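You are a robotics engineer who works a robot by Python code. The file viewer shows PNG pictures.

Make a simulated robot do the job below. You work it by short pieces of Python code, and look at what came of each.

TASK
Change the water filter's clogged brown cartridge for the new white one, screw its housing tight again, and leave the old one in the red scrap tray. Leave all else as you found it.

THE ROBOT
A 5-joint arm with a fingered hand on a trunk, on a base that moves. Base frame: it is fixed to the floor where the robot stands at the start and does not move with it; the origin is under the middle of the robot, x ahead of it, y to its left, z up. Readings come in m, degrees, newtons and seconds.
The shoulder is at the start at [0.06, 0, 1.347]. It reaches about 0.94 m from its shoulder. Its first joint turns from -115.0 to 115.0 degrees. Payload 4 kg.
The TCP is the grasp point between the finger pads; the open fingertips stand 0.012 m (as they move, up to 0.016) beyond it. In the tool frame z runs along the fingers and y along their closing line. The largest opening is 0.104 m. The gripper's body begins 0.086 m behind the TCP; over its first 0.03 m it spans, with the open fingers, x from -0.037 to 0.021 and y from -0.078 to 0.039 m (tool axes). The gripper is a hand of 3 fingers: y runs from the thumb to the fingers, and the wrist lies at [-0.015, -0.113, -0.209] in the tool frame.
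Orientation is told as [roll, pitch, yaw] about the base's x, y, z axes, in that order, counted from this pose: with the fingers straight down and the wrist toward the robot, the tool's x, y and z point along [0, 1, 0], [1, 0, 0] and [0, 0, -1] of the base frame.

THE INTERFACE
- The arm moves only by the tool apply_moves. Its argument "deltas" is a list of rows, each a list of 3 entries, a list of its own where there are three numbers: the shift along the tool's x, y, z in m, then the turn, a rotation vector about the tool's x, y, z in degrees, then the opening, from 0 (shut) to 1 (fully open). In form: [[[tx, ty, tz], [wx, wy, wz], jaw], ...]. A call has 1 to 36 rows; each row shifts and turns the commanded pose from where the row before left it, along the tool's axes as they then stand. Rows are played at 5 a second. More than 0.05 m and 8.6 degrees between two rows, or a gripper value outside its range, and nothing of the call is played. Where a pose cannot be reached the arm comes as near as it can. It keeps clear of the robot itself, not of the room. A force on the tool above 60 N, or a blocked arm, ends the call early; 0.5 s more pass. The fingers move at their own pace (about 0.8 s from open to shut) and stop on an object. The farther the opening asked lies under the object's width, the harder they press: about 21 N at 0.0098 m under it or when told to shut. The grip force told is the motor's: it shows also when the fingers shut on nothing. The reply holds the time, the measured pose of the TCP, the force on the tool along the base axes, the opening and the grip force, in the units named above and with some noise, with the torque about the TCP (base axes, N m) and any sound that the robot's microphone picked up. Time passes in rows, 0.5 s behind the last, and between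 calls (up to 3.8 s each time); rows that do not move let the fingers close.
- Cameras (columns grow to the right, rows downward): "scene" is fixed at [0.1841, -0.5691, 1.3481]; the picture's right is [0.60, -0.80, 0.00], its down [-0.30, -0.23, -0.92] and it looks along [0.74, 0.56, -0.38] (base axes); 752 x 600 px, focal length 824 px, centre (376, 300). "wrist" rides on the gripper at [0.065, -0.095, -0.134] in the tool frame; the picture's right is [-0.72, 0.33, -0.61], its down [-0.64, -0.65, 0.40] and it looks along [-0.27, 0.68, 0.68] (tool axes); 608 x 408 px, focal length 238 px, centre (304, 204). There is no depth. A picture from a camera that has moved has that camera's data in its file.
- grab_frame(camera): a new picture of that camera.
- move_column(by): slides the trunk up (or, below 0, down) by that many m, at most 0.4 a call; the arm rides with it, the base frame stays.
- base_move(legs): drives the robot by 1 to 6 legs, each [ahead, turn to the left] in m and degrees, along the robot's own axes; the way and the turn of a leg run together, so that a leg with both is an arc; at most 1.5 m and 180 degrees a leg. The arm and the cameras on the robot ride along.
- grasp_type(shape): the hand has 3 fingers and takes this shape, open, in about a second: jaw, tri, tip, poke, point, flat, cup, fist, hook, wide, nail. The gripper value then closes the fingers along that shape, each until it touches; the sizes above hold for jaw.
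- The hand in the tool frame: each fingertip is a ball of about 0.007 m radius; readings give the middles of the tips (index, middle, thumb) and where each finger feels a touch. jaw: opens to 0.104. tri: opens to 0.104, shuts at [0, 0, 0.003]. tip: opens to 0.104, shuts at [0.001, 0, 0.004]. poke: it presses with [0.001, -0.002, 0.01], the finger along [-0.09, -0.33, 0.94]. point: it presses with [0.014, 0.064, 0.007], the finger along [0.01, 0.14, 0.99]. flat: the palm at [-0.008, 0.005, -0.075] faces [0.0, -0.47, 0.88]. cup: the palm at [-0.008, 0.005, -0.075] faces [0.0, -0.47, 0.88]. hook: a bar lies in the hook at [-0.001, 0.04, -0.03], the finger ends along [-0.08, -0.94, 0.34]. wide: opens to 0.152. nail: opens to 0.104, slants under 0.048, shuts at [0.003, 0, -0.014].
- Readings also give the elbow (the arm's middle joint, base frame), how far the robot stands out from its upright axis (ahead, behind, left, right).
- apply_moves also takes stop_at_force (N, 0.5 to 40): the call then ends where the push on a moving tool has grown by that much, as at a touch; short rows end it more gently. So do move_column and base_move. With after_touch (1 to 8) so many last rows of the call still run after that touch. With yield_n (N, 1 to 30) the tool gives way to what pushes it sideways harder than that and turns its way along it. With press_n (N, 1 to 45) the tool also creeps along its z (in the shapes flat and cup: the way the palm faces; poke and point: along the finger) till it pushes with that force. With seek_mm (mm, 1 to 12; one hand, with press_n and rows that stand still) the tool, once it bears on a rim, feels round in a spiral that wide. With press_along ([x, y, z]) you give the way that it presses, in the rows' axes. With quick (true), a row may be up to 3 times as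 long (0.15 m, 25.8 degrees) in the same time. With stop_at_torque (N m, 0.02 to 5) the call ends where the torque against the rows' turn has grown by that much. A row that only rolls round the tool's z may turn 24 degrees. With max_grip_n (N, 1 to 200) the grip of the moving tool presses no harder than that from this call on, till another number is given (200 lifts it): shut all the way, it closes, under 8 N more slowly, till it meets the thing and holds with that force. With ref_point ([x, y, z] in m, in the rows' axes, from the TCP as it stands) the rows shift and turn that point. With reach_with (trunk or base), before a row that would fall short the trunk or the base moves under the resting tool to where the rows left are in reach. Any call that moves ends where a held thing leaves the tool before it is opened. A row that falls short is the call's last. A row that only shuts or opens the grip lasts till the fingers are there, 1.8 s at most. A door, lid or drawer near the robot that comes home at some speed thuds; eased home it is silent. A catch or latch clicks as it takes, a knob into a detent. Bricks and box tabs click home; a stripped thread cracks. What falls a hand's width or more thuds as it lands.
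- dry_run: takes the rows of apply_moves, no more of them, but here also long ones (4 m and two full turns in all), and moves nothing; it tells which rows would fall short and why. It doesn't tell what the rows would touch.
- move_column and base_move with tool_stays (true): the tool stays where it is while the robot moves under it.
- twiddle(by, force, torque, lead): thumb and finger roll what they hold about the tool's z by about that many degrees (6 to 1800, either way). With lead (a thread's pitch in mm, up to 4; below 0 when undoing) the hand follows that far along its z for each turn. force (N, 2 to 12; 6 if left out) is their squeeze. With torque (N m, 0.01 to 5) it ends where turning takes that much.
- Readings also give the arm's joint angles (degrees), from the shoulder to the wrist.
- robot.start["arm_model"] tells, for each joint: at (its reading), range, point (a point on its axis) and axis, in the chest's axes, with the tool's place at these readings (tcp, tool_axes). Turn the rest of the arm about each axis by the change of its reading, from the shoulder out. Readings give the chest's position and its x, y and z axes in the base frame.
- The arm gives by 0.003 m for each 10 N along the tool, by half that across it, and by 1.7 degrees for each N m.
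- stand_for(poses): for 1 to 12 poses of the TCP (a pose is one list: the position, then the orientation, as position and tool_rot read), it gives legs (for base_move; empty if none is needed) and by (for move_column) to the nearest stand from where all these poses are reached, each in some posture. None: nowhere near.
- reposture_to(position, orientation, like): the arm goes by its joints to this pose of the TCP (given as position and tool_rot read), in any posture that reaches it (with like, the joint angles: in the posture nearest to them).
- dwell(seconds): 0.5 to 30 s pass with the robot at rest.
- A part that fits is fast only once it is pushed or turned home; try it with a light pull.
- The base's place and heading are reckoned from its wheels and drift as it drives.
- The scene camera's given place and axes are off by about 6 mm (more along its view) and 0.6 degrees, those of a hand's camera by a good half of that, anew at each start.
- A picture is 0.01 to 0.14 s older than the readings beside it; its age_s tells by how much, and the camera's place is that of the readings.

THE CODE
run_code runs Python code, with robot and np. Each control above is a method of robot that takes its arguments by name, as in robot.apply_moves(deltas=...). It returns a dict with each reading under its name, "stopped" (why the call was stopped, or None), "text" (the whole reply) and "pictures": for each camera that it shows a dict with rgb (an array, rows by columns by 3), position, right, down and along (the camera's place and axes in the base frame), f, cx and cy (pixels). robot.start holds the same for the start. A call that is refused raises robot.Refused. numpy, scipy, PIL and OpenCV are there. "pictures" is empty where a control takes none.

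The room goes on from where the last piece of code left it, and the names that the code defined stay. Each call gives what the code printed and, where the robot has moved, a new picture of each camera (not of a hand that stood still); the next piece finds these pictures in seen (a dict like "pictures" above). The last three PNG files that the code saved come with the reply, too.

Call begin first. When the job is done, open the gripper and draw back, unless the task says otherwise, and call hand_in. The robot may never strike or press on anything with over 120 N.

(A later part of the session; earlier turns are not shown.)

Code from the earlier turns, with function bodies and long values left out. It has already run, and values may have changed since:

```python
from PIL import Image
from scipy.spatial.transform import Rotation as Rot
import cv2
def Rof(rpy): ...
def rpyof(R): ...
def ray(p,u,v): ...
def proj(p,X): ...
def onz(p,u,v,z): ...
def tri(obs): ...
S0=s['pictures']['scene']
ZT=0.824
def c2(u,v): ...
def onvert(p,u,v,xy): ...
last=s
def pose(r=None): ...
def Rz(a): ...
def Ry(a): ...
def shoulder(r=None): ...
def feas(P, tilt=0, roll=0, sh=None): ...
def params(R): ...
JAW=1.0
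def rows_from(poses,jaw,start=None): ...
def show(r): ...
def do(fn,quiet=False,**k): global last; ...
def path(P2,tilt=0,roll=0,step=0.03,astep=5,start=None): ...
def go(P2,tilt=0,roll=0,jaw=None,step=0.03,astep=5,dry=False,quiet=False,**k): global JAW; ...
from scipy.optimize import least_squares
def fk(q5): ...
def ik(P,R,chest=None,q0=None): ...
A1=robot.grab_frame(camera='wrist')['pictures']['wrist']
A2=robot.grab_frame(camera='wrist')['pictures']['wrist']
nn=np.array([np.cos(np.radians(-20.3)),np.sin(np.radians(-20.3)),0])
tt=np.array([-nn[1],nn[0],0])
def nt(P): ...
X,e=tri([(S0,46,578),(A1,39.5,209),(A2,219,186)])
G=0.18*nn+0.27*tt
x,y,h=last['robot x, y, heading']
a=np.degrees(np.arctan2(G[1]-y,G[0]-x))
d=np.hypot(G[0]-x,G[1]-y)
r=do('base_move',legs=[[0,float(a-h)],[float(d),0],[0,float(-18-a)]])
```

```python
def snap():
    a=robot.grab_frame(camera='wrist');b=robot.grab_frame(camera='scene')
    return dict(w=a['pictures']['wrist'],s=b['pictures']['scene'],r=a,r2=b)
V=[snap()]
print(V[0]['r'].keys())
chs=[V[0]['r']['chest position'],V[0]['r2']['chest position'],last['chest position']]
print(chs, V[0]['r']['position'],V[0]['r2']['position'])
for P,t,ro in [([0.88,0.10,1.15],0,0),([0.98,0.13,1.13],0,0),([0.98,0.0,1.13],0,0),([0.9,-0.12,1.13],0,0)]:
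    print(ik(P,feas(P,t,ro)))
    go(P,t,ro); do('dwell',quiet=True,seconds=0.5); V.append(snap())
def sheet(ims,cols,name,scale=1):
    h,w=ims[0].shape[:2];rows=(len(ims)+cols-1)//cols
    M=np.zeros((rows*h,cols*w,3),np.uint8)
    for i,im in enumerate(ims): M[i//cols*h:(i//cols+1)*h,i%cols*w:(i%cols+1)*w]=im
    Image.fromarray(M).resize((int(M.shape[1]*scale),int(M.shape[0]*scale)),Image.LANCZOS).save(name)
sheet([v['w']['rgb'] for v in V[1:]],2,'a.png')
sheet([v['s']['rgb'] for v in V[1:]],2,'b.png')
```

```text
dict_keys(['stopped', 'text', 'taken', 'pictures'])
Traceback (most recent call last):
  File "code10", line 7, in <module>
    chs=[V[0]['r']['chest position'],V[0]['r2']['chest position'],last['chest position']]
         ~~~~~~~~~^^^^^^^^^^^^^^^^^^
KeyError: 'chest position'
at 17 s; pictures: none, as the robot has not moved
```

```python
CH=[]
def snap(n=1):
    rs=[do('dwell',quiet=True,seconds=0.5) for i in range(n)]
    for r in rs: CH.append(list(r['chest position'])+list(r['robot x, y, heading']))
    a=robot.grab_frame(camera='wrist');b=robot.grab_frame(camera='scene')
    return dict(w=a['pictures']['wrist'],s=b['pictures']['scene'],r=rs[-1],P=np.mean([r['position'] for r in rs],0),R=Rof(np.mean([r['tool_rot'] for r in rs],0)))
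V=[snap(2)]
for P,t,ro in [([0.88,0.10,1.15],0,0),([0.98,0.13,1.13],0,0),([0.98,0.0,1.13],0,0),([0.9,-0.12,1.13],0,0)]:
    print(ik(P,feas(P,t,ro)))
    go(P,t,ro); V.append(snap(2))
print(np.array(CH))
def sheet(ims,cols,name,scale=1):
    h,w=ims[0].shape[:2];rows=(len(ims)+cols-1)//cols
    M=np.zeros((rows*h,cols*w,3),np.uint8)
    for i,im in enumerate(ims): M[i//cols*h:(i//cols+1)*h,i%cols*w:(i%cols+1)*w]=im
    Image.fromarray(M).resize((int(M.shape[1]*scale),int(M.shape[0]*scale)),Image.LANCZOS).save(name)
sheet([v['w']['rgb'] for v in V[1:]],2,'a.png')
sheet([v['s']['rgb'] for v in V[1:]],2,'b.png')
```

```text
(array([ -7.9,  47.7, 108.5, -13.2,   0. ]), 0.0)
t 19.5 pos [0.8797, 0.0976, 1.1509] rot [-0.1, -0.1, -9.1] F [0.2, 0.1, -0.6] T [0.0, -0.05, 0.03] w 0.1037 ff 0.0 stop None
    joint angles: [-7.8, 47.5, 0.0, 108.6, 0.0, -13.2, -0.1] | joints allow a turn about the tool's z of: [0.0, 0.0]
(array([-11.8,  59.9,  84.2,  -1.1,  -0. ]), 0.0)
t 21.9 pos [0.978, 0.1308, 1.1302] rot [-0.1, 0.1, -5.2] F [-0.4, 0.6, -1.5] T [0.01, 0.0, 0.06] w 0.1037 ff 0.0 stop None
    joint angles: [-11.8, 59.8, 0.0, 84.5, 0.0, -1.3, 0.0] | joints allow a turn about the tool's z of: [0.0, 0.0]
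(array([-1. , 62.5, 78.3,  2.2,  0. ]), 0.0)
t 24.3 pos [0.9815, 0.0006, 1.1346] rot [0.1, 0.1, -16.1] F [0.1, -0.8, 0.7] T [0.01, 0.01, -0.02] w 0.1037 ff 0.1 stop None
    joint angles: [-1.1, 62.3, 0.0, 77.9, 0.0, 2.9, 0.1] | joints allow a turn about the tool's z of: [0.0, 0.0]
(array([11.1, 58.6, 87.2, -2.8,  0. ]), 0.0)
t 26.6 pos [0.9015, -0.1214, 1.1257] rot [0.2, -0.1, -28.5] F [0.2, -0.5, 0.3] T [0.03, -0.01, -0.03] w 0.1037 ff 0.1 stop None
    joint angles: [11.2, 59.3, 0.0, 86.6, 0.0, -3.1, 0.2] | joints allow a turn about the tool's z of: [0.0, 0.0]
[[  0.2603   0.1924   1.4677   0.2579   0.1922 -17.2   ]
 [  0.2603   0.1925   1.4677   0.2579   0.1922 -17.2   ]
 [  0.2599   0.1929   1.4668   0.2579   0.1922 -17.2   ]
 [  0.26     0.193    1.4668   0.2579   0.1922 -17.2   ]
 [  0.2601   0.1931   1.4668   0.2579   0.1922 -17.2   ]
 [  0.2602   0.1924   1.4666   0.2579   0.1922 -17.2   ]
 [  0.2601   0.1923   1.4666   0.2579   0.1922 -17.2   ]
 [  0.2601   0.1924   1.4666   0.2579   0.1922 -17.2   ]
 [  0.2589   0.1929   1.4667   0.2579   0.1922 -17.2   ]
 [  0.2595   0.1932   1.4668   0.2579   0.1922 -17.2   ]]
at 28 s; pictures: scene, wrist, a.png, b.png
```

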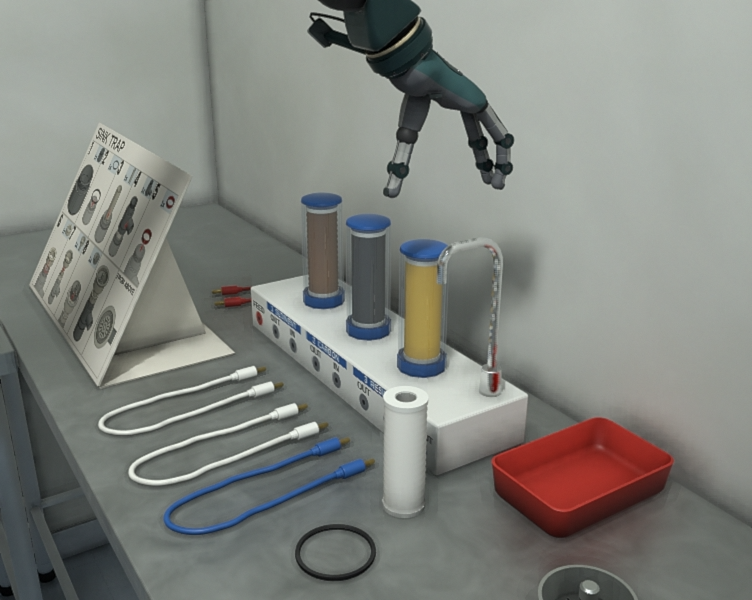

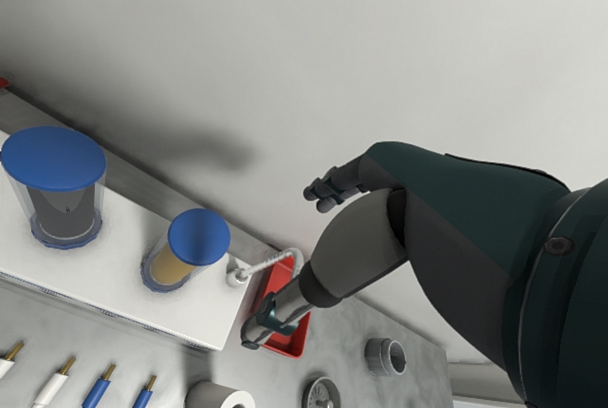

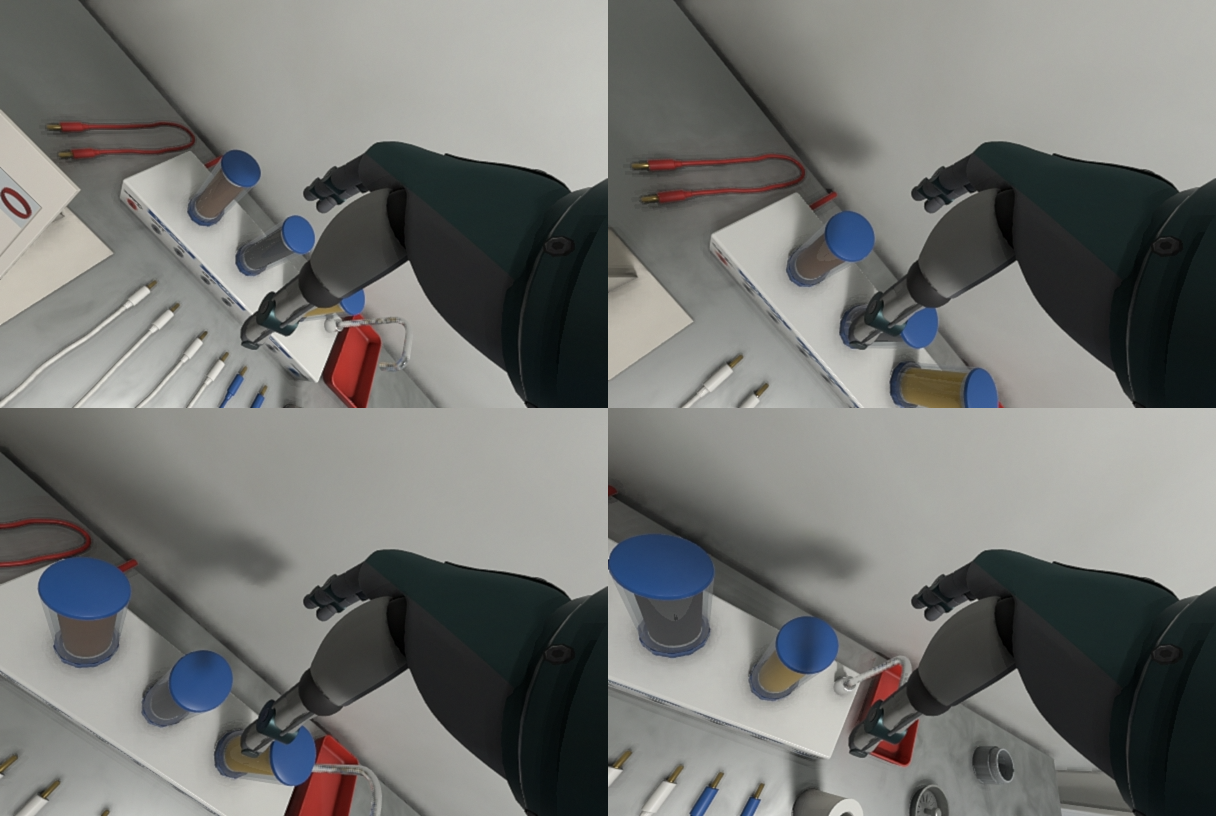

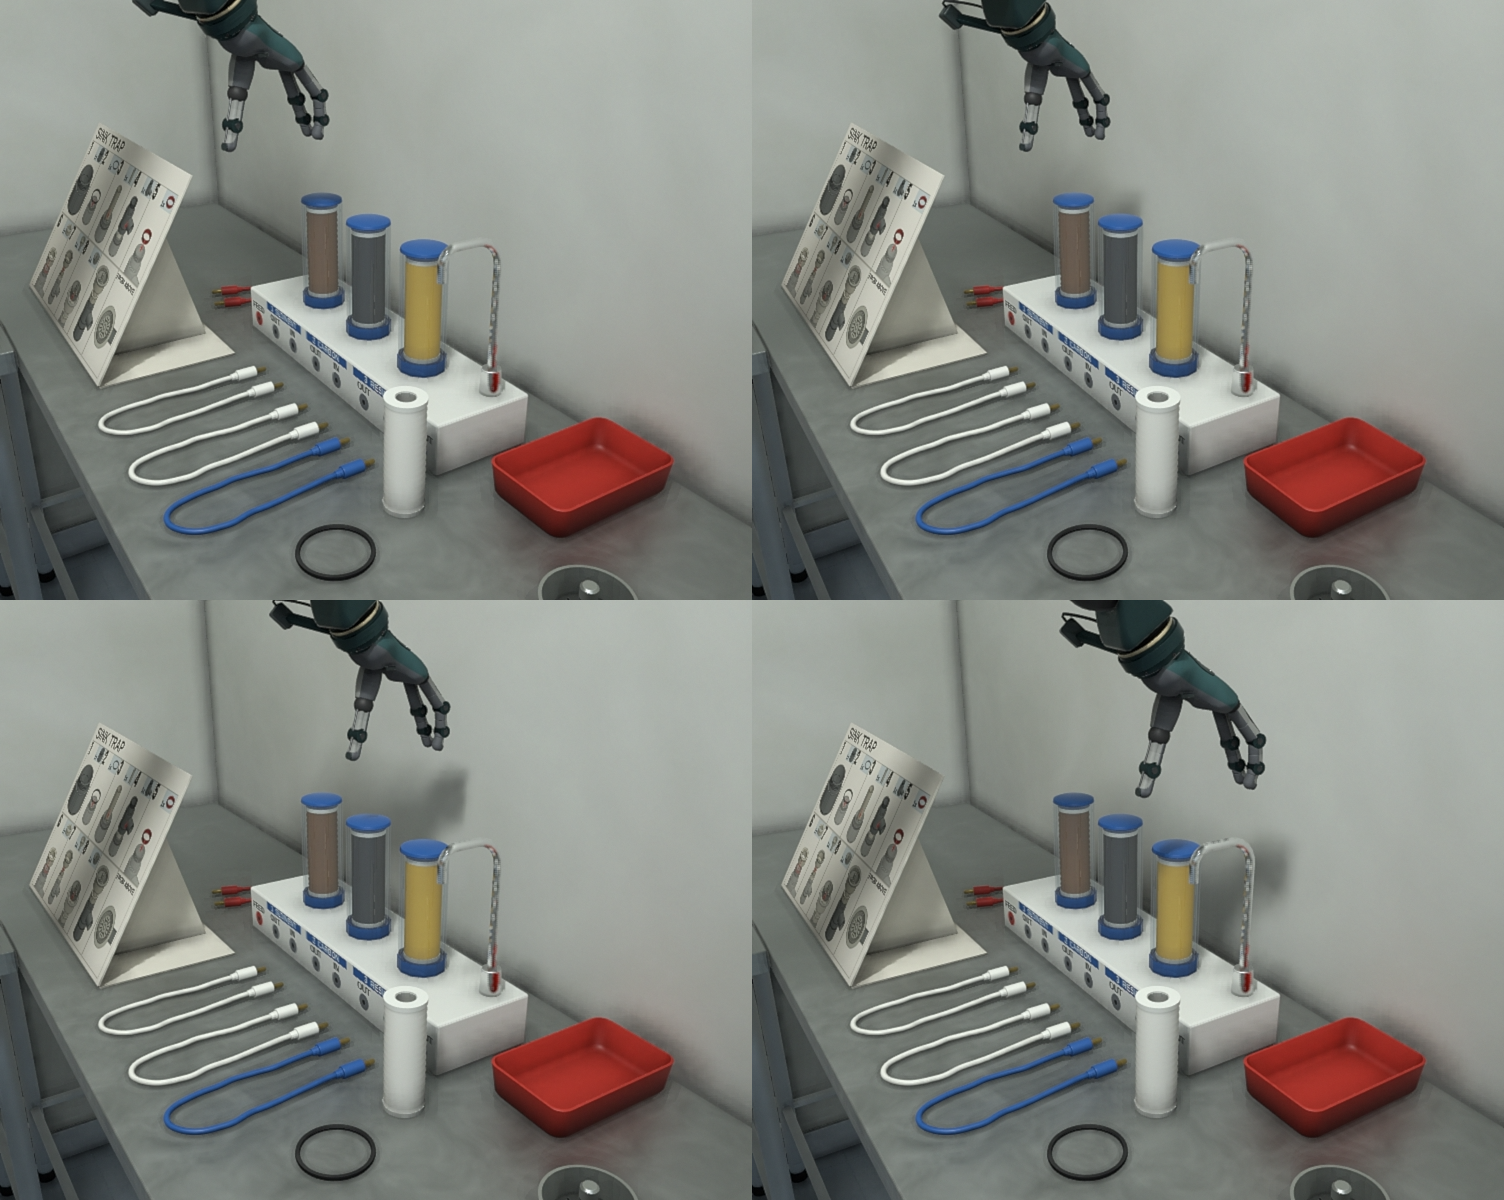

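```python
def crop(p,box,sc,name=None):
    im=Image.fromarray(p['rgb'] if isinstance(p,dict) else p).crop(box); im=im.resize((int(im.width*sc),int(im.height*sc)),Image.LANCZOS)
    if name: im.save(name)
    return np.array(im)
sheet([crop(V[2]['w'],(130,150,290,310),4.5),crop(V[3]['w'],(10,120,170,280),4.5),crop(V[1]['w'],(130,110,290,270),4.5),crop(V[0]['w'],(70,80,230,240),4.5)],2,'a.png')
```

```text
at 28 s; pictures: a.png
```

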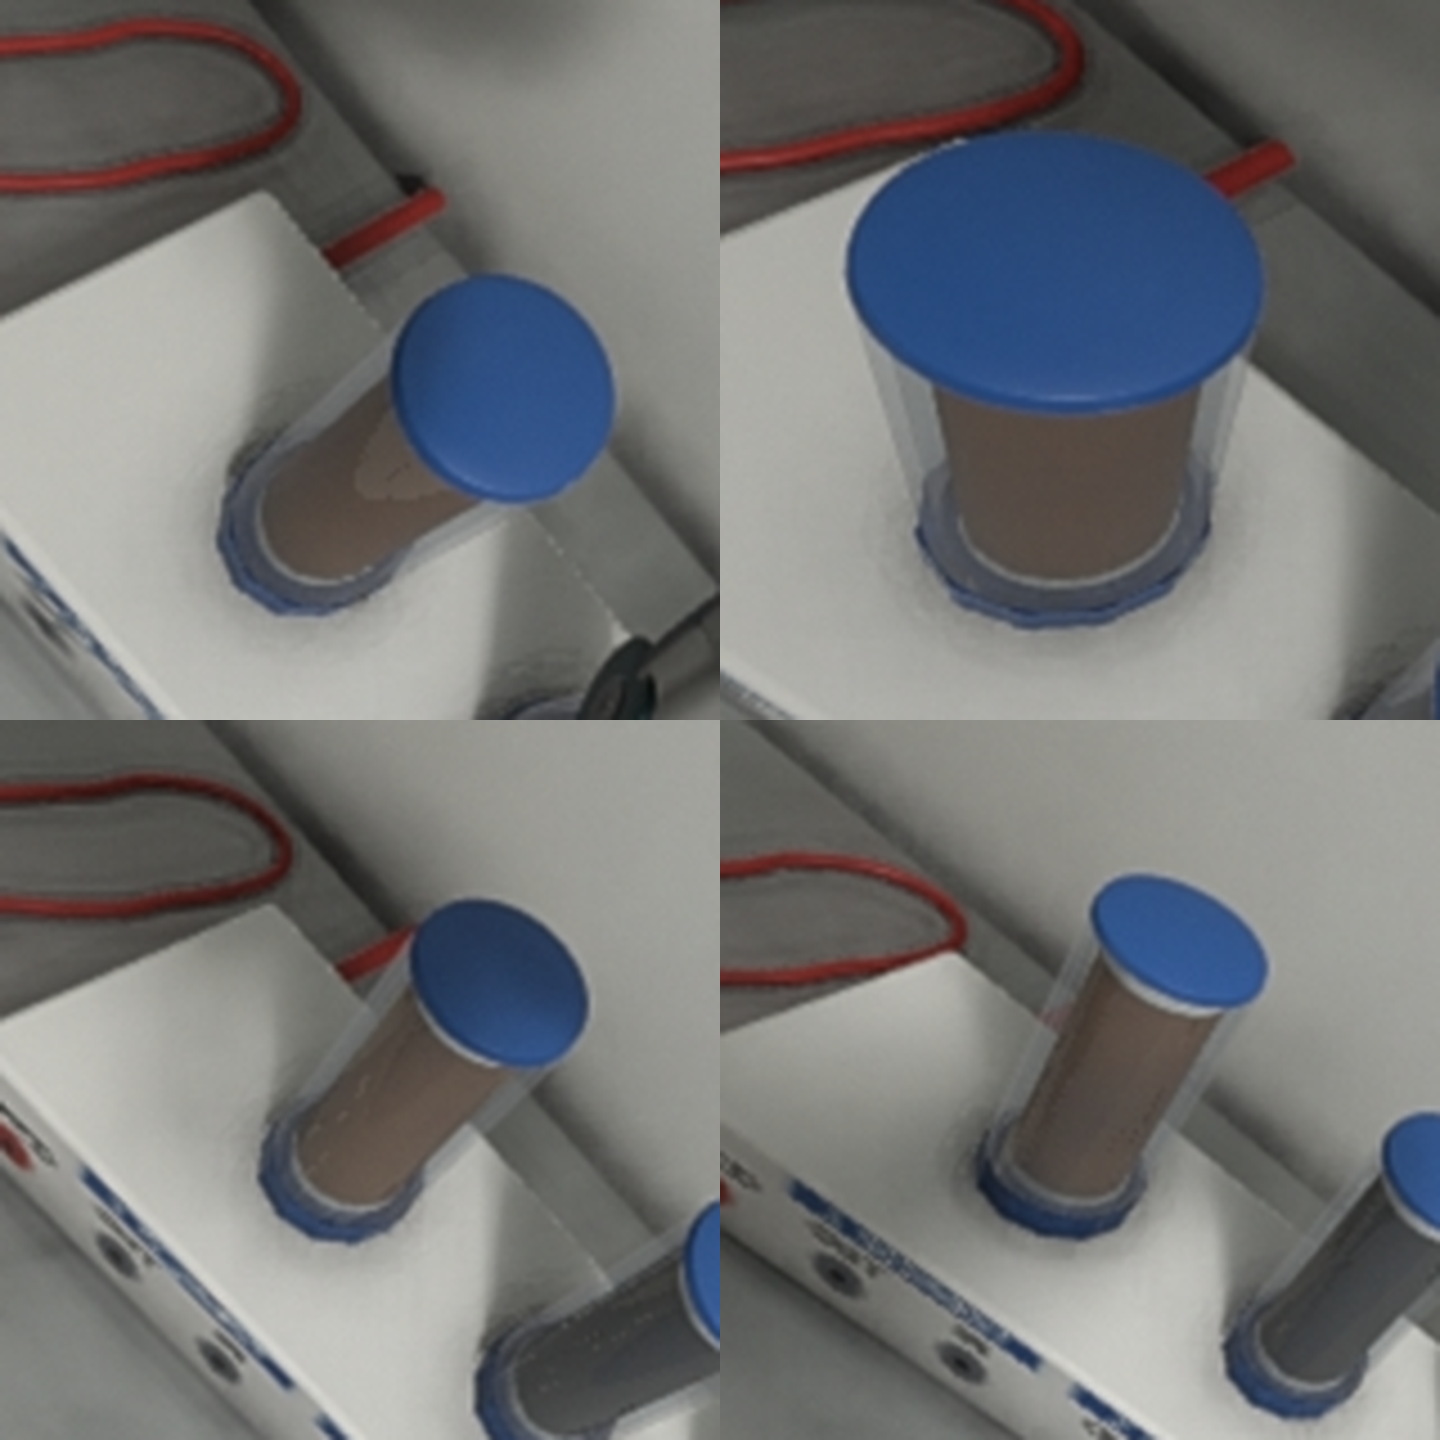

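```python
for P,t,ro in [([0.9,-0.02,1.2],0,0),([0.9,0.05,1.2],0,-40),([0.92,0.1,1.2],0,-80),([0.9,0.05,1.2],0,35),([0.9,0.05,1.16],-20,0)]:
    print(ik(P,feas(P,t,ro)))
    go(P,t,ro); V.append(snap(2))
sheet([v['w']['rgb'] for v in V[5:]],2,'a.png')
sheet([v['s']['rgb'][:300] for v in V[5:]],2,'b.png')
```

```text
(array([ 2.9, 45.4, 99.7, -2.1, -0. ]), 0.0)
t 29.1 pos [0.9, -0.0162, 1.1995] rot [0.0, -0.1, -19.7] F [-0.3, 0.2, 1.0] T [-0.02, 0.01, -0.04] w 0.1037 ff 0.0 stop None
    joint angles: [2.7, 45.5, 0.0, 99.9, 0.0, -2.5, 0.0] | joints allow a turn about the tool's z of: [0.0, 0.0]
(array([ -6. ,  43.4, 103.8,  -4.2, -40. ]), 0.0)
t 32.4 pos [0.8977, 0.0461, 1.1986] rot [-23.3, 6.6, 20.2] F [0.1, -0.4, -0.1] T [-0.01, 0.02, -0.02] w 0.1037 ff 0.1 stop None
    joint angles: [-5.7, 43.5, 0.0, 103.9, 0.0, -4.4, -40.5] | joints allow a turn about the tool's z of: [0.0, 0.0]
(array([-12.9,  44.4, 103.9,  -5.4, -80. ]), 0.0)
t 35.9 pos [0.9204, 0.1002, 1.2016] rot [-40.0, 23.4, 54.9] F [0.5, -0.1, 0.6] T [0.03, 0.0, -0.01] w 0.1037 ff 0.0 stop None
    joint angles: [-13.1, 44.2, 0.0, 104.0, 0.0, -5.0, -79.8] | joints allow a turn about the tool's z of: [0.0, 0.0]
(array([ -1.8,  43.3, 106.6,  -6.9,  35. ]), 0.0)
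t 42.3 pos [0.9008, 0.0511, 1.2005] rot [20.5, 5.0, -42.9] F [0.4, 0.0, 0.6] T [-0.03, 0.0, -0.02] w 0.1037 ff 0.0 stop None
    joint angles: [-2.0, 43.3, 0.0, 106.6, 0.0, -7.0, 35.5] | joints allow a turn about the tool's z of: [0.0, 0.0]
(array([-3.4, 54.2, 84. , 24.8,  0. ]), 0.0)
t 45.5 pos [0.9017, 0.0511, 1.1599] rot [-0.1, 20.0, -13.4] F [-0.5, -0.7, -0.7] T [0.01, 0.02, 0.01] w 0.1037 ff 0.1 stop None
    joint angles: [-3.5, 54.2, 0.0, 83.9, 0.0, 24.8, -0.1] | joints allow a turn about the tool's z of: [0.0, 0.0]
at 46 s; pictures: scene, wrist, a.png, b.png
```

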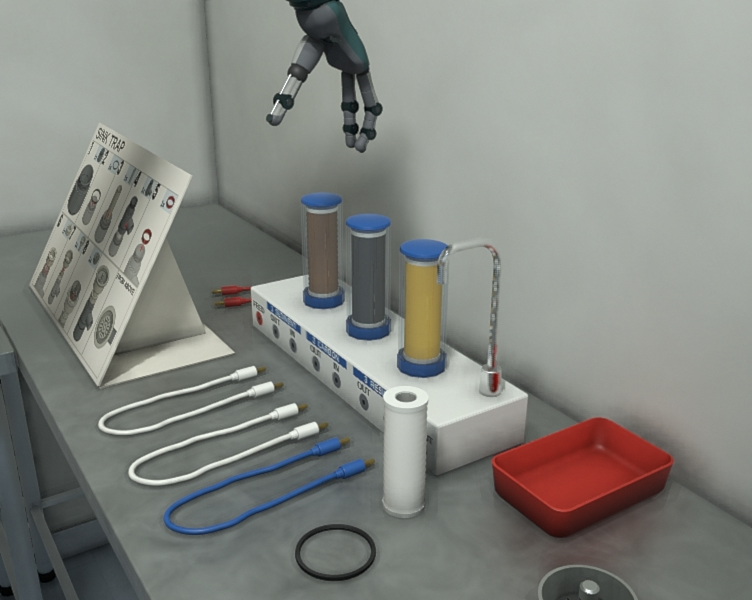

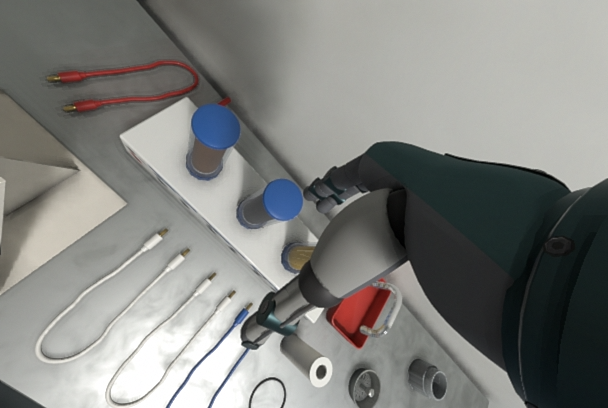

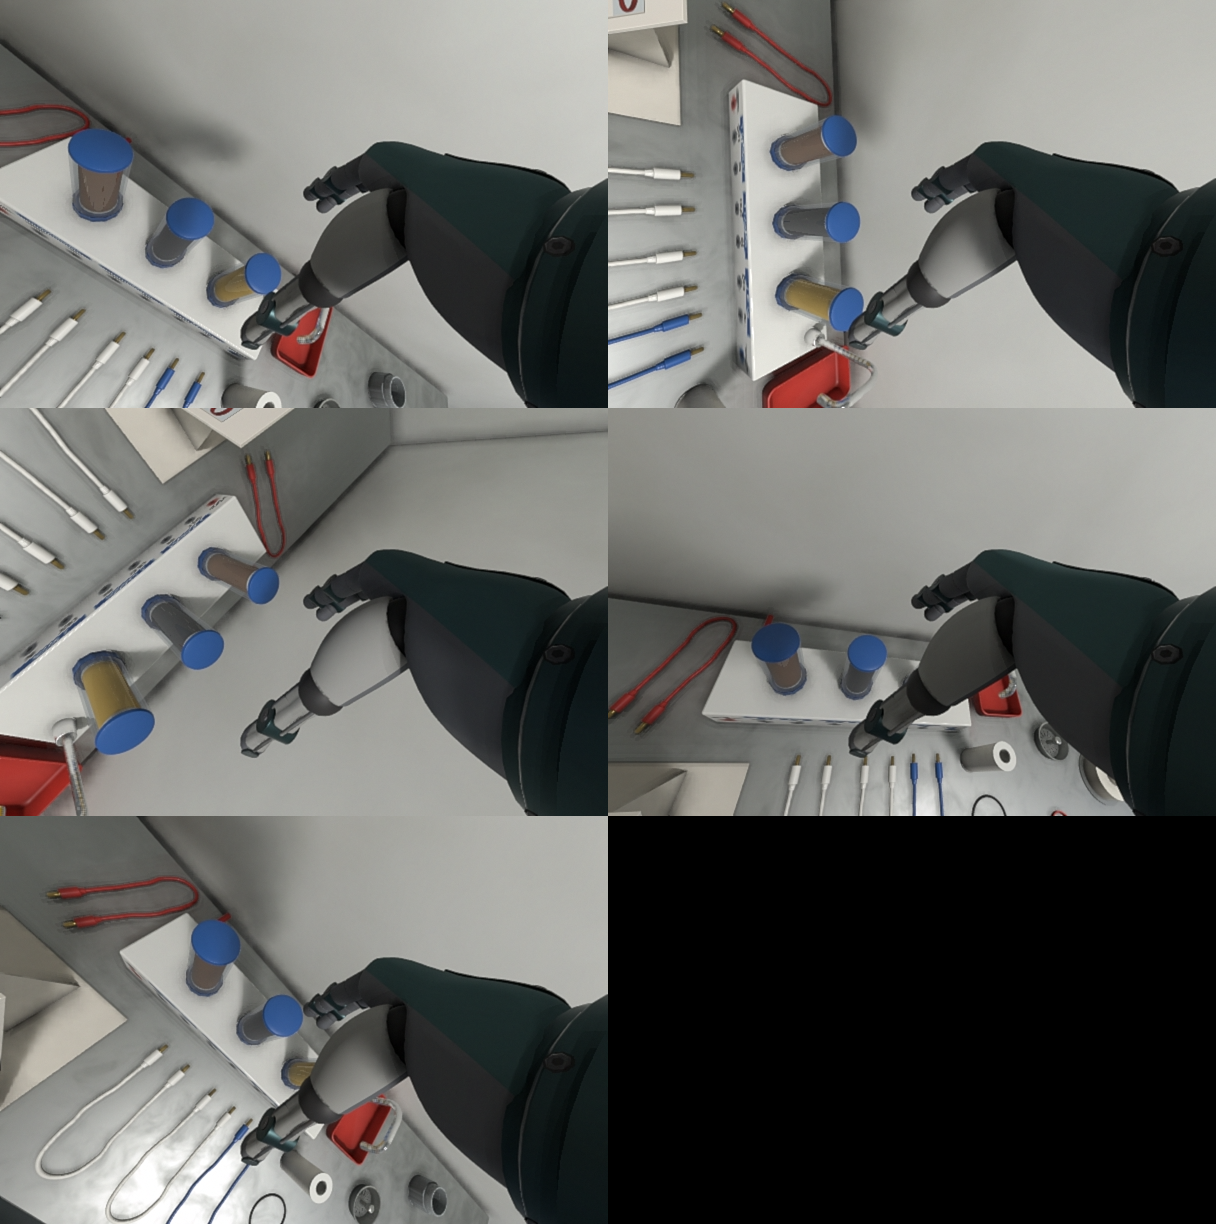

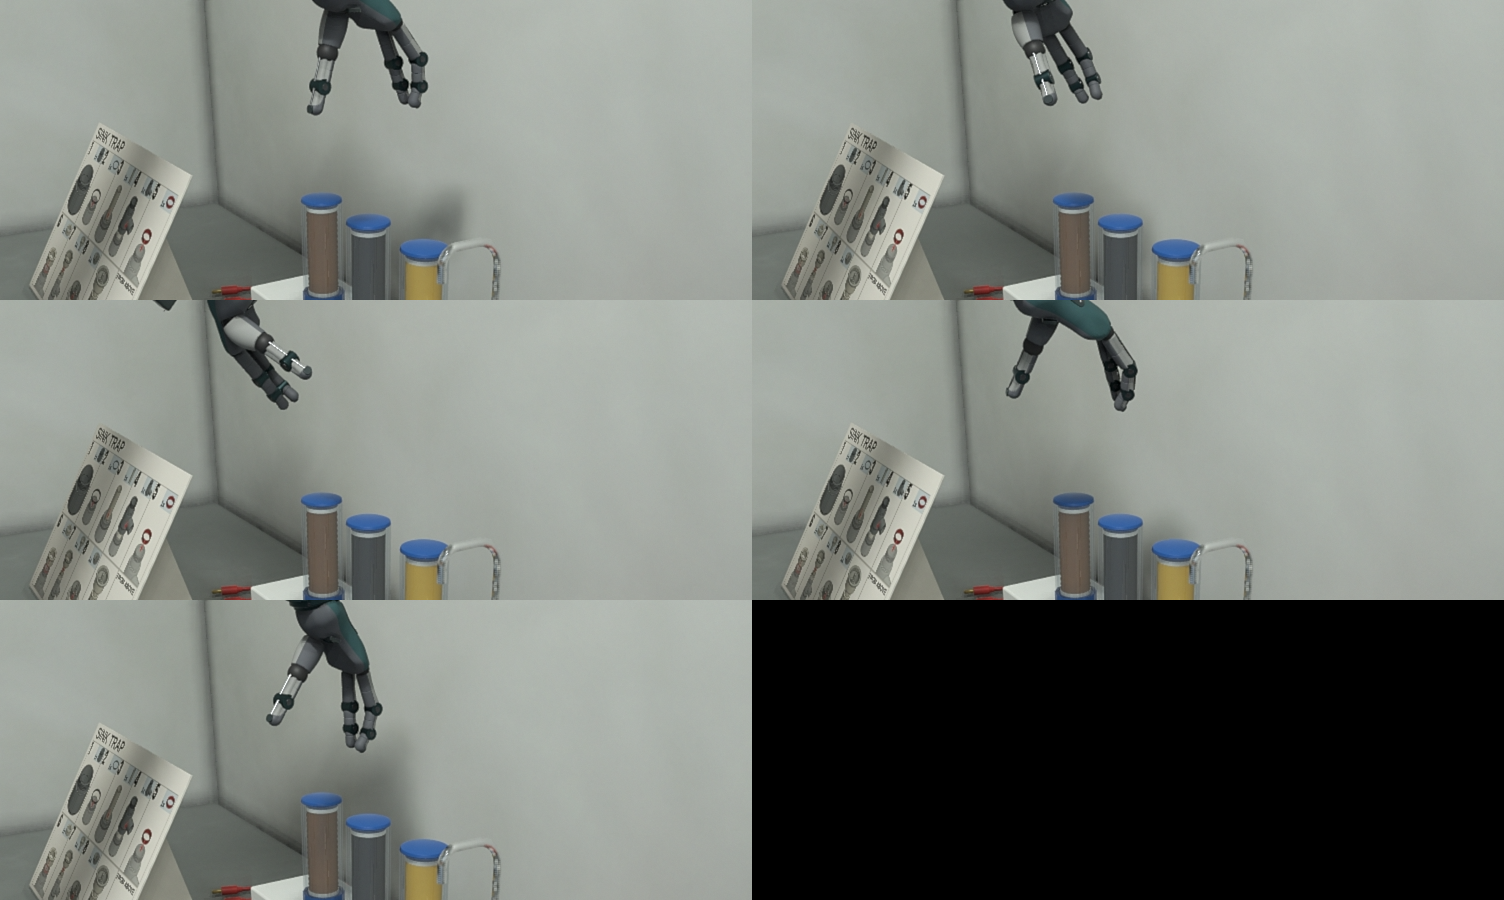

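```python
from scipy import ndimage as ndi
def blue_contour(p,uv,up=4):
    im=cv2.resize(p['rgb'],None,fx=up,fy=up,interpolation=cv2.INTER_CUBIC).astype(float)
    b=(im[...,2]-im[...,0])
    u,v=int(uv[0]*up),int(uv[1]*up)
    if not(0<=u<im.shape[1] and 0<=v<im.shape[0]): return None
    ref=b[v,u]
    if ref<30: return None
    m=(b/(im.sum(2)+30)>0.10)&(b>0.4*ref)
    m=ndi.binary_opening(m,iterations=5)
    l,n=ndi.label(m); 
    if l[v,u]==0: return None
    c=max(cv2.findContours((l==l[v,u]).astype(np.uint8),cv2.RETR_EXTERNAL,cv2.CHAIN_APPROX_NONE)[0],key=len)[:,0,:]
    c=(c+0.5)/up
    return c[np.linspace(0,len(c)-1,40).astype(int)]
caps0=np.array([[1.010,0.150,1.04],[0.968,0.036,1.04],[0.927,-0.078,1.04]])
use={0:[0,1,2],1:[0,1],2:[0],3:[0,1],4:[2],5:[0,1,2],6:[0,1,2],7:[0,1,2],8:[0,1],9:[0,1]}
OB=[]
for i,ks in use.items():
    for k in ks:
        c=blue_contour(V[i]['w'],proj(V[i]['w'],caps0[k]))
        if c is not None: OB.append((i,k,c))
        else: print('miss',i,k)
def adj(p,d):
    A=np.array([p['right'],p['down'],p['along']]).T
    U,_,Vt=np.linalg.svd(A);A=U@Vt
    q=dict(p);q['position']=p['position']+A@d[:3];B=A@Rot.from_rotvec(d[3:6]).as_matrix()
    q['right'],q['down'],q['along']=B.T
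    return q
def projN(p,X):
    d=X-p['position'];z=d@p['along']
    return np.stack([p['cx']+p['f']*(d@p['right'])/z,p['cy']+p['f']*(d@p['down'])/z],-1)
th=np.linspace(0,2*np.pi,73)
def circ(C,r): return np.array(C)+r*np.stack([np.cos(th),np.sin(th),0*th],1)
def sdist(poly,pts):
    h=cv2.convexHull(poly.astype(np.float32),returnPoints=False)[:,0]
    a=poly[h];b=np.roll(a,-1,0);e=b-a;L=np.linalg.norm(e,axis=1);ok=L>1e-6
    n=np.stack([e[:,1],-e[:,0]],1)[ok]/L[ok,None];a=a[ok]
    if ((poly.mean(0)-a)*n).sum(1).mean()>0:n=-n
    return ((pts[:,None,:]-a[None])*n[None]).sum(2).max(1)
def capsil(p,C,r): return projN(p,np.vstack([circ(C,r),circ(C+[0,0,-0.003],r)]))
def res(x):
    out=[]
    for j,(i,k,c) in enumerate(OB):
        p=adj(V[i]['w'],x[:6]+x[14+6*i:20+6*i]);C=np.r_[x[6+2*k:8+2*k],x[12]]
        out.append(sdist(capsil(p,C,x[13]),c)/1.0)
    out.append(x[:3]/0.0035);out.append(x[3:6]/0.006)
    out.append((x[14:].reshape(-1,6)/[.0004,.0004,.0004,.001,.001,.001]).ravel())
    return np.concatenate(out)
x0=np.r_[np.zeros(6),caps0[:,:2].ravel(),1.04,0.028,np.zeros(60)]
o=least_squares(res,x0,loss='soft_l1',x_scale=0.001,diff_step=None,max_nfev=30)
x=o.x;print(x[:3],np.degrees(x[3:6]),x[6:14]);rr=res(x)
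print([(i,k,round(float(np.sqrt((rr[40*j:40*j+40]**2).mean())),2)) for j,(i,k,c) in enumerate(OB)])
print(np.sqrt(np.diag(np.linalg.inv(o.jac.T@o.jac)))[:14])
DW=x[:6].copy();CAPS=np.c_[x[6:12].reshape(3,2),[x[12]]*3];print(np.linalg.norm(np.diff(CAPS,axis=0),axis=1))
```

```text
[0.0011 0.0013 0.0024] [ 0.0511  0.1347 -0.2652] [ 1.0171  0.1448  0.9755  0.0323  0.9342 -0.0808  1.0357  0.0276]
[(0, 0, 0.23), (0, 1, 0.27), (0, 2, 0.22), (1, 0, 0.38), (1, 1, 0.18), (2, 0, 0.2), (3, 0, 0.3), (3, 1, 0.33), (4, 2, 0.34), (5, 0, 0.26), (5, 1, 0.3), (5, 2, 0.22), (6, 0, 0.23), (6, 1, 0.19), (6, 2, 0.89), (7, 0, 0.28), (7, 1, 0.19), (7, 2, 0.21), (8, 0, 0.24), (8, 1, 0.2), (9, 0, 0.26), (9, 1, 0.19)]
[0.0009 0.0009 0.0014 0.0023 0.0024 0.002  0.001  0.0005 0.001  0.0005
 0.001  0.0006 0.0015 0.0001]
[0.12   0.1204]
at 46 s; pictures: none, as the robot has not moved
```

```python
H=CAPS[0].copy()
SH=np.array([0.2600,0.1927,1.4667])+0.06*np.array([0.956,-0.2933,0])
def shoulder(r=None): return SH
r=do('grasp_type',shape='tip');print(r['fingertips'])
go([H[0],H[1],1.12],0,0)
go([H[0],H[1],1.06],0,0,step=0.015)
v=snap(2);V.append(v);print(v['P'],rpyof(v['R']),last['fingertips'])
crop(v['s'],(230,60,420,320),4,'a.png');
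```

```text
t 47.4 pos [0.9016, 0.0511, 1.1602] rot [0.0, 19.9, -13.5] F [0.4, -0.2, -0.7] T [-0.01, 0.0, 0.01] w 0.1005 ff 0.0 stop None
    joint angles: [-3.5, 54.2, 0.0, 84.0, 0.0, 24.7, -0.1]
[[-0.0004, 0.0561, 0.0031], [-0.0092, -0.003, -0.0431], [0.0001, -0.0587, 0.0026]]
t 49.1 pos [1.0172, 0.1445, 1.1186] rot [0.0, 0.2, -3.8] F [0.3, 0.4, 0.4] T [0.01, -0.01, 0.0] w 0.1005 ff 0.0 stop None
    joint angles: [-13.3, 66.0, 0.0, 72.7, 0.0, 4.5, 0.0] | joints allow a turn about the tool's z of: [0.0, 0.0]
t 50.2 pos [1.0156, 0.1442, 1.0604] rot [0.0, 0.1, -3.8] F [-1.2, 0.2, -0.5] T [0.02, 0.02, -0.02] w 0.1005 ff 0.1 stop None
    joint angles: [-13.3, 73.9, 0.0, 67.9, 0.0, 1.3, 0.0] | joints allow a turn about the tool's z of: [0.0, 0.0]
[1.0158 0.1443 1.0606] [ 0.   0.1 -3.8] [[-0.0004, 0.0561, 0.0031], [-0.0091, -0.004, -0.0473], [0.0, -0.06, 0.0014]]
at 51 s; pictures: scene, wrist, a.png
```

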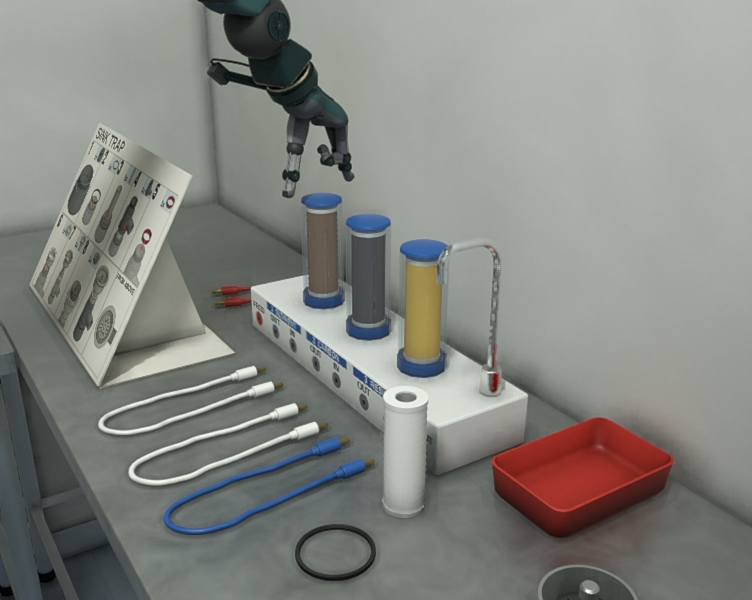

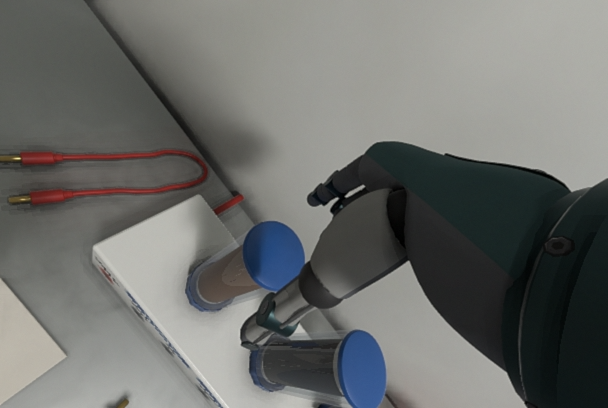

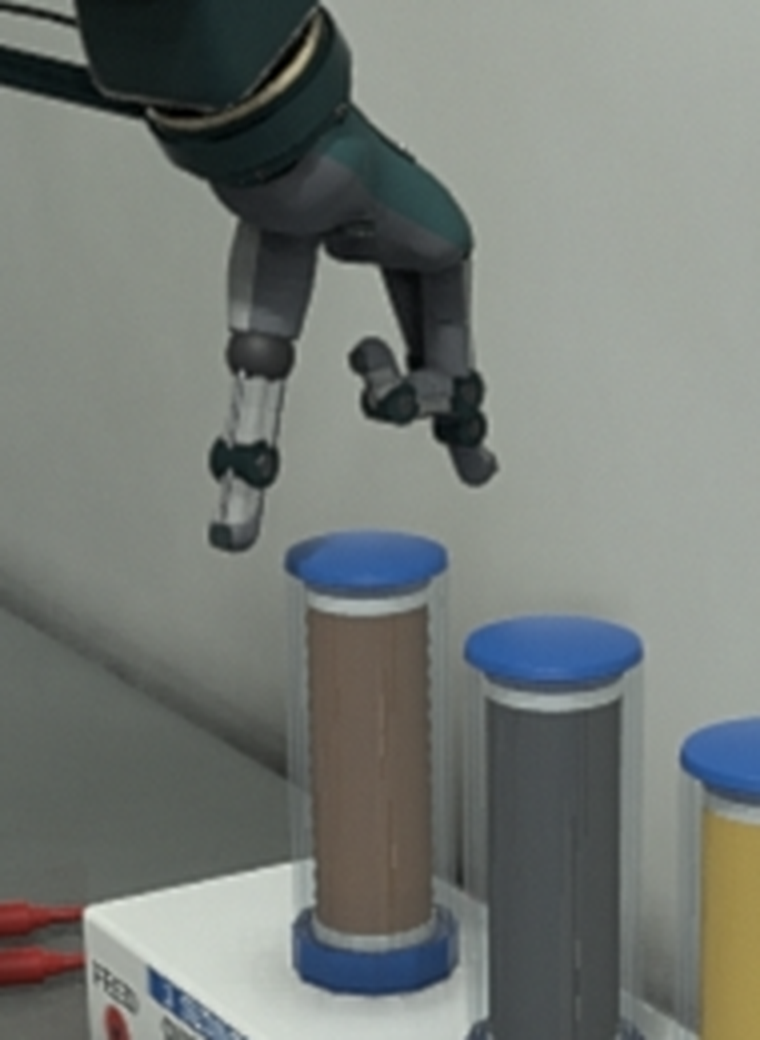

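```python
def fitcap(p,C0,r=0.0276,fixz=False):
    c=blue_contour(p,proj(p,C0+np.array([0,0,0.0])))
    f=lambda x: sdist(capsil(p,np.r_[x[:2],C0[2] if fixz else x[2]],r),c)
    o=least_squares(f,C0,loss='cauchy',f_scale=0.4,x_scale=0.001)
    return o.x,np.median(abs(f(o.x)))
print(fitcap(adj(v['w'],DW),H),fitcap(adj(v['w'],DW),H,fixz=True))
def fine(P,tilt=0,roll=0,tol=0.0006,n=3,**k):
    for i in range(n):
        rs=[do('dwell',quiet=True,seconds=0.5) for _ in range(2)]
        Pm=np.mean([r['position'] for r in rs],0);Rm=Rof(np.mean([r['tool_rot'] for r in rs],0))
        e=np.array(P)-Pm
        if np.linalg.norm(e)<tol: break
        do('apply_moves',quiet=True,deltas=rows_from([(np.array(P),feas(P,tilt,roll))],JAW,start=(Pm,Rm)),**k)
    show(last)
go([H[0],H[1],1.026],0,0,step=0.005,stop_at_force=4)
fine([H[0],H[1],1.026])
v=snap(2);V.append(v);print(v['P'],rpyof(v['R']),last['fingertips'])
sheet([crop(v['s'],(240,110,410,280),4),crop(v['w'],(190,160,390,360),3.4)],2,'a.png')
```

```text
(array([1.0189, 0.1451, 1.0364]), np.float64(0.15005460038222435)) (array([1.0194, 0.1449, 1.0357]), np.float64(0.15240518111882187))
t 53.0 pos [1.0177, 0.1445, 1.0241] rot [0.0, 0.1, -3.8] F [0.1, 2.0, 0.2] T [0.03, -0.02, 0.01] w 0.1005 ff 0.1 stop None
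    joint angles: [-13.3, 79.8, 0.0, 62.3, 0.0, 1.1, 0.0] | joints allow a turn about the tool's z of: [0.0, 0.0]
t 55.7 pos [1.0171, 0.1445, 1.026] rot [-0.3, -0.2, -3.7] F [1.1, -0.1, -0.3] T [0.01, 0.01, 0.01] w 0.1005 ff 0.1 stop None
    mean force: [0.11, -0.04, -0.02] | joint angles: [-13.2, 79.3, 0.0, 63.1, 0.0, 0.4, -0.2]
[1.0171 0.1445 1.0261] [-0.3 -0.2 -3.7] [[-0.0004, 0.0561, 0.0031], [-0.0091, -0.004, -0.0473], [0.0, -0.06, 0.0014]]
at 57 s; pictures: scene, wrist, a.png
```

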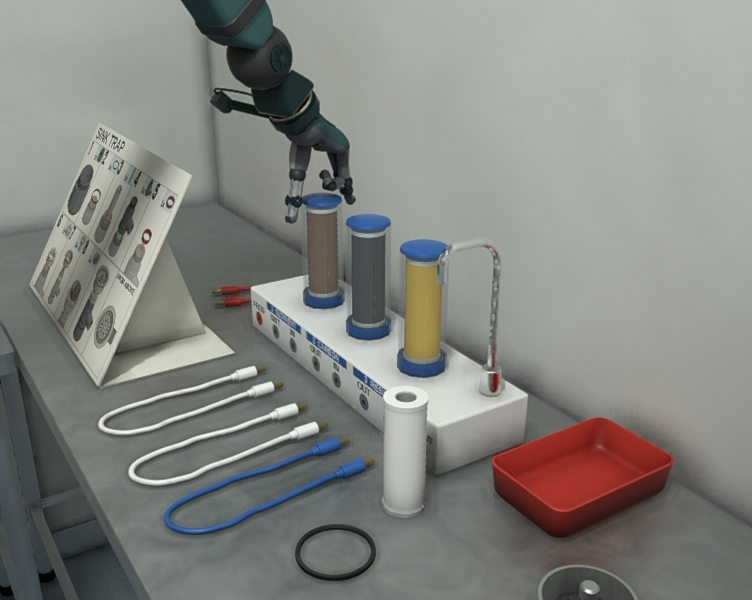

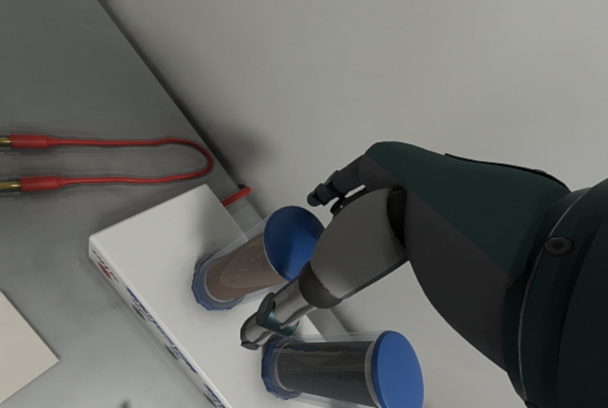

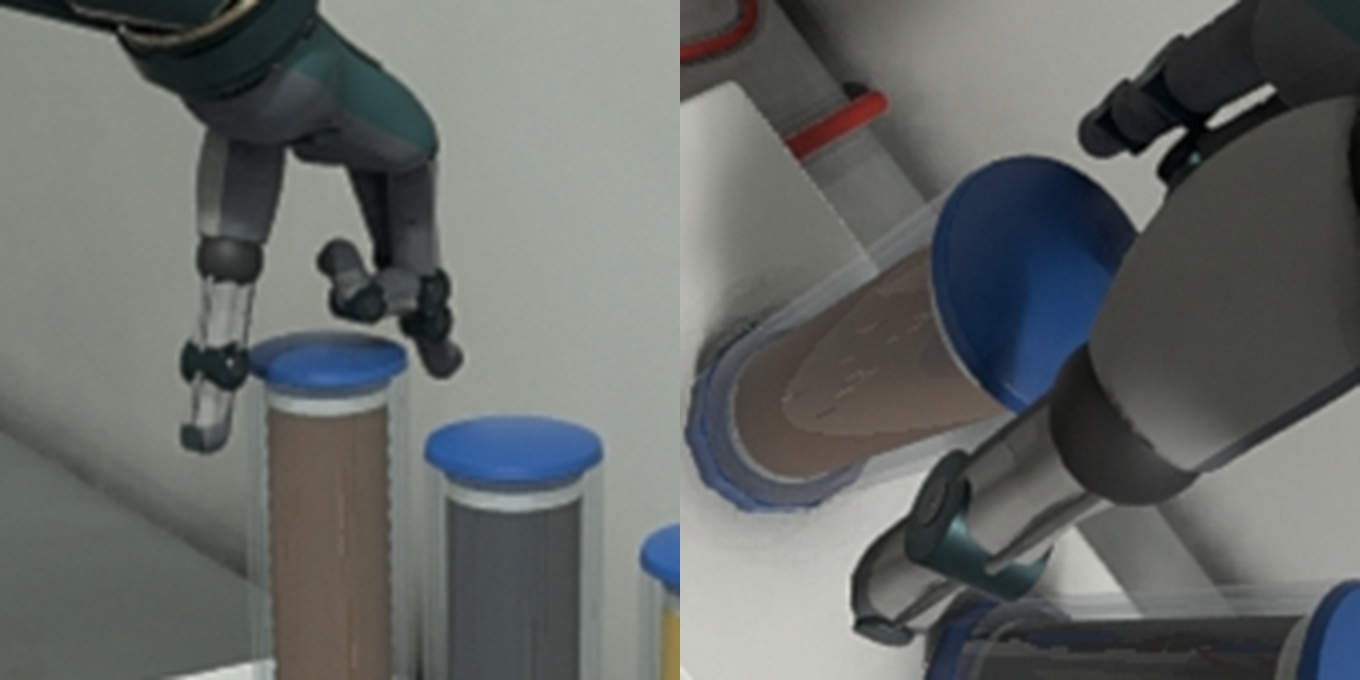

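```python
Z=[0,0,0]
def grip(j,n=3,**k):
    global JAW
    JAW=j
    return do('apply_moves',deltas=[[Z,Z,j]]*n,**k)
grip(0.68)
r=grip(0.0,max_grip_n=7)
print(r['text'])
v=snap(2);V.append(v)
sheet([crop(v['s'],(240,110,410,280),4),crop(v['w'],(190,160,390,360),3.4)],2,'a.png')
```

```text
t 58.1 pos [1.0171, 0.1445, 1.026] rot [-0.3, -0.2, -3.7] F [-0.4, -0.3, -0.6] T [-0.02, 0.0, 0.0] w 0.0743 ff 0.1 stop None
    mean force: [0.13, -0.06, -0.15] | joint angles: [-13.2, 79.3, 0.0, 63.1, 0.0, 0.4, -0.2] | joints allow a turn about the tool's z of: [0.0, 0.0]
t 60.8 pos [1.0169, 0.1442, 1.0263] rot [-0.3, -0.3, -3.7] F [0.2, 0.7, 0.3] T [0.01, -0.06, 0.01] w 0.0516 ff 7.5 stop None
    mean force: [0.04, -0.02, 0.21] | touch: [[-0.0003, 0.0283, 0.0043], -, [0.0015, -0.0287, 0.0031]] | joint angles: [-13.3, 79.3, 0.0, 63.1, 0.0, 0.3, -0.2] | joints allow a turn about the tool's z of: [0.0, 0.0]
t: 60.8
position: [1.0169, 0.1442, 1.0263]
tool_rot: [-0.3, -0.3, -3.7]
force: [0.2, 0.7, 0.3]
mean force: [0.04, -0.02, 0.21]
torque: [0.01, -0.06, 0.01]
width: 0.0516
finger_force: 7.5
shape: tip
fingertips: [[0.0006, 0.0319, 0.0041], [-0.0088, -0.0033, -0.0534], [-0.0008, -0.0342, 0.0029]]
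touch: [[-0.0003, 0.0283, 0.0043], -, [0.0015, -0.0287, 0.0031]]
joint angles: [-13.3, 79.3, 0.0, 63.1, 0.0, 0.3, -0.2]
elbow: [0.6559, 0.1543, 1.491]
joints allow a turn about the tool's z of: [0.0, 0.0]
trunk travel left (down, up): [-0.98, 0.01]
robot x, y, heading: [0.2579, 0.1922, -17.2]
stands out: [0.791, 0.286, 0.326, 0.326]
chest position: [0.2596, 0.1934, 1.4668]
chest axes: [[0.956, -0.2933, -0.0001], [0.2933, 0.956, -0.0002], [0.0002, 0.0001, 1.0]]
at 62 s; pictures: scene, wrist, a.png
```

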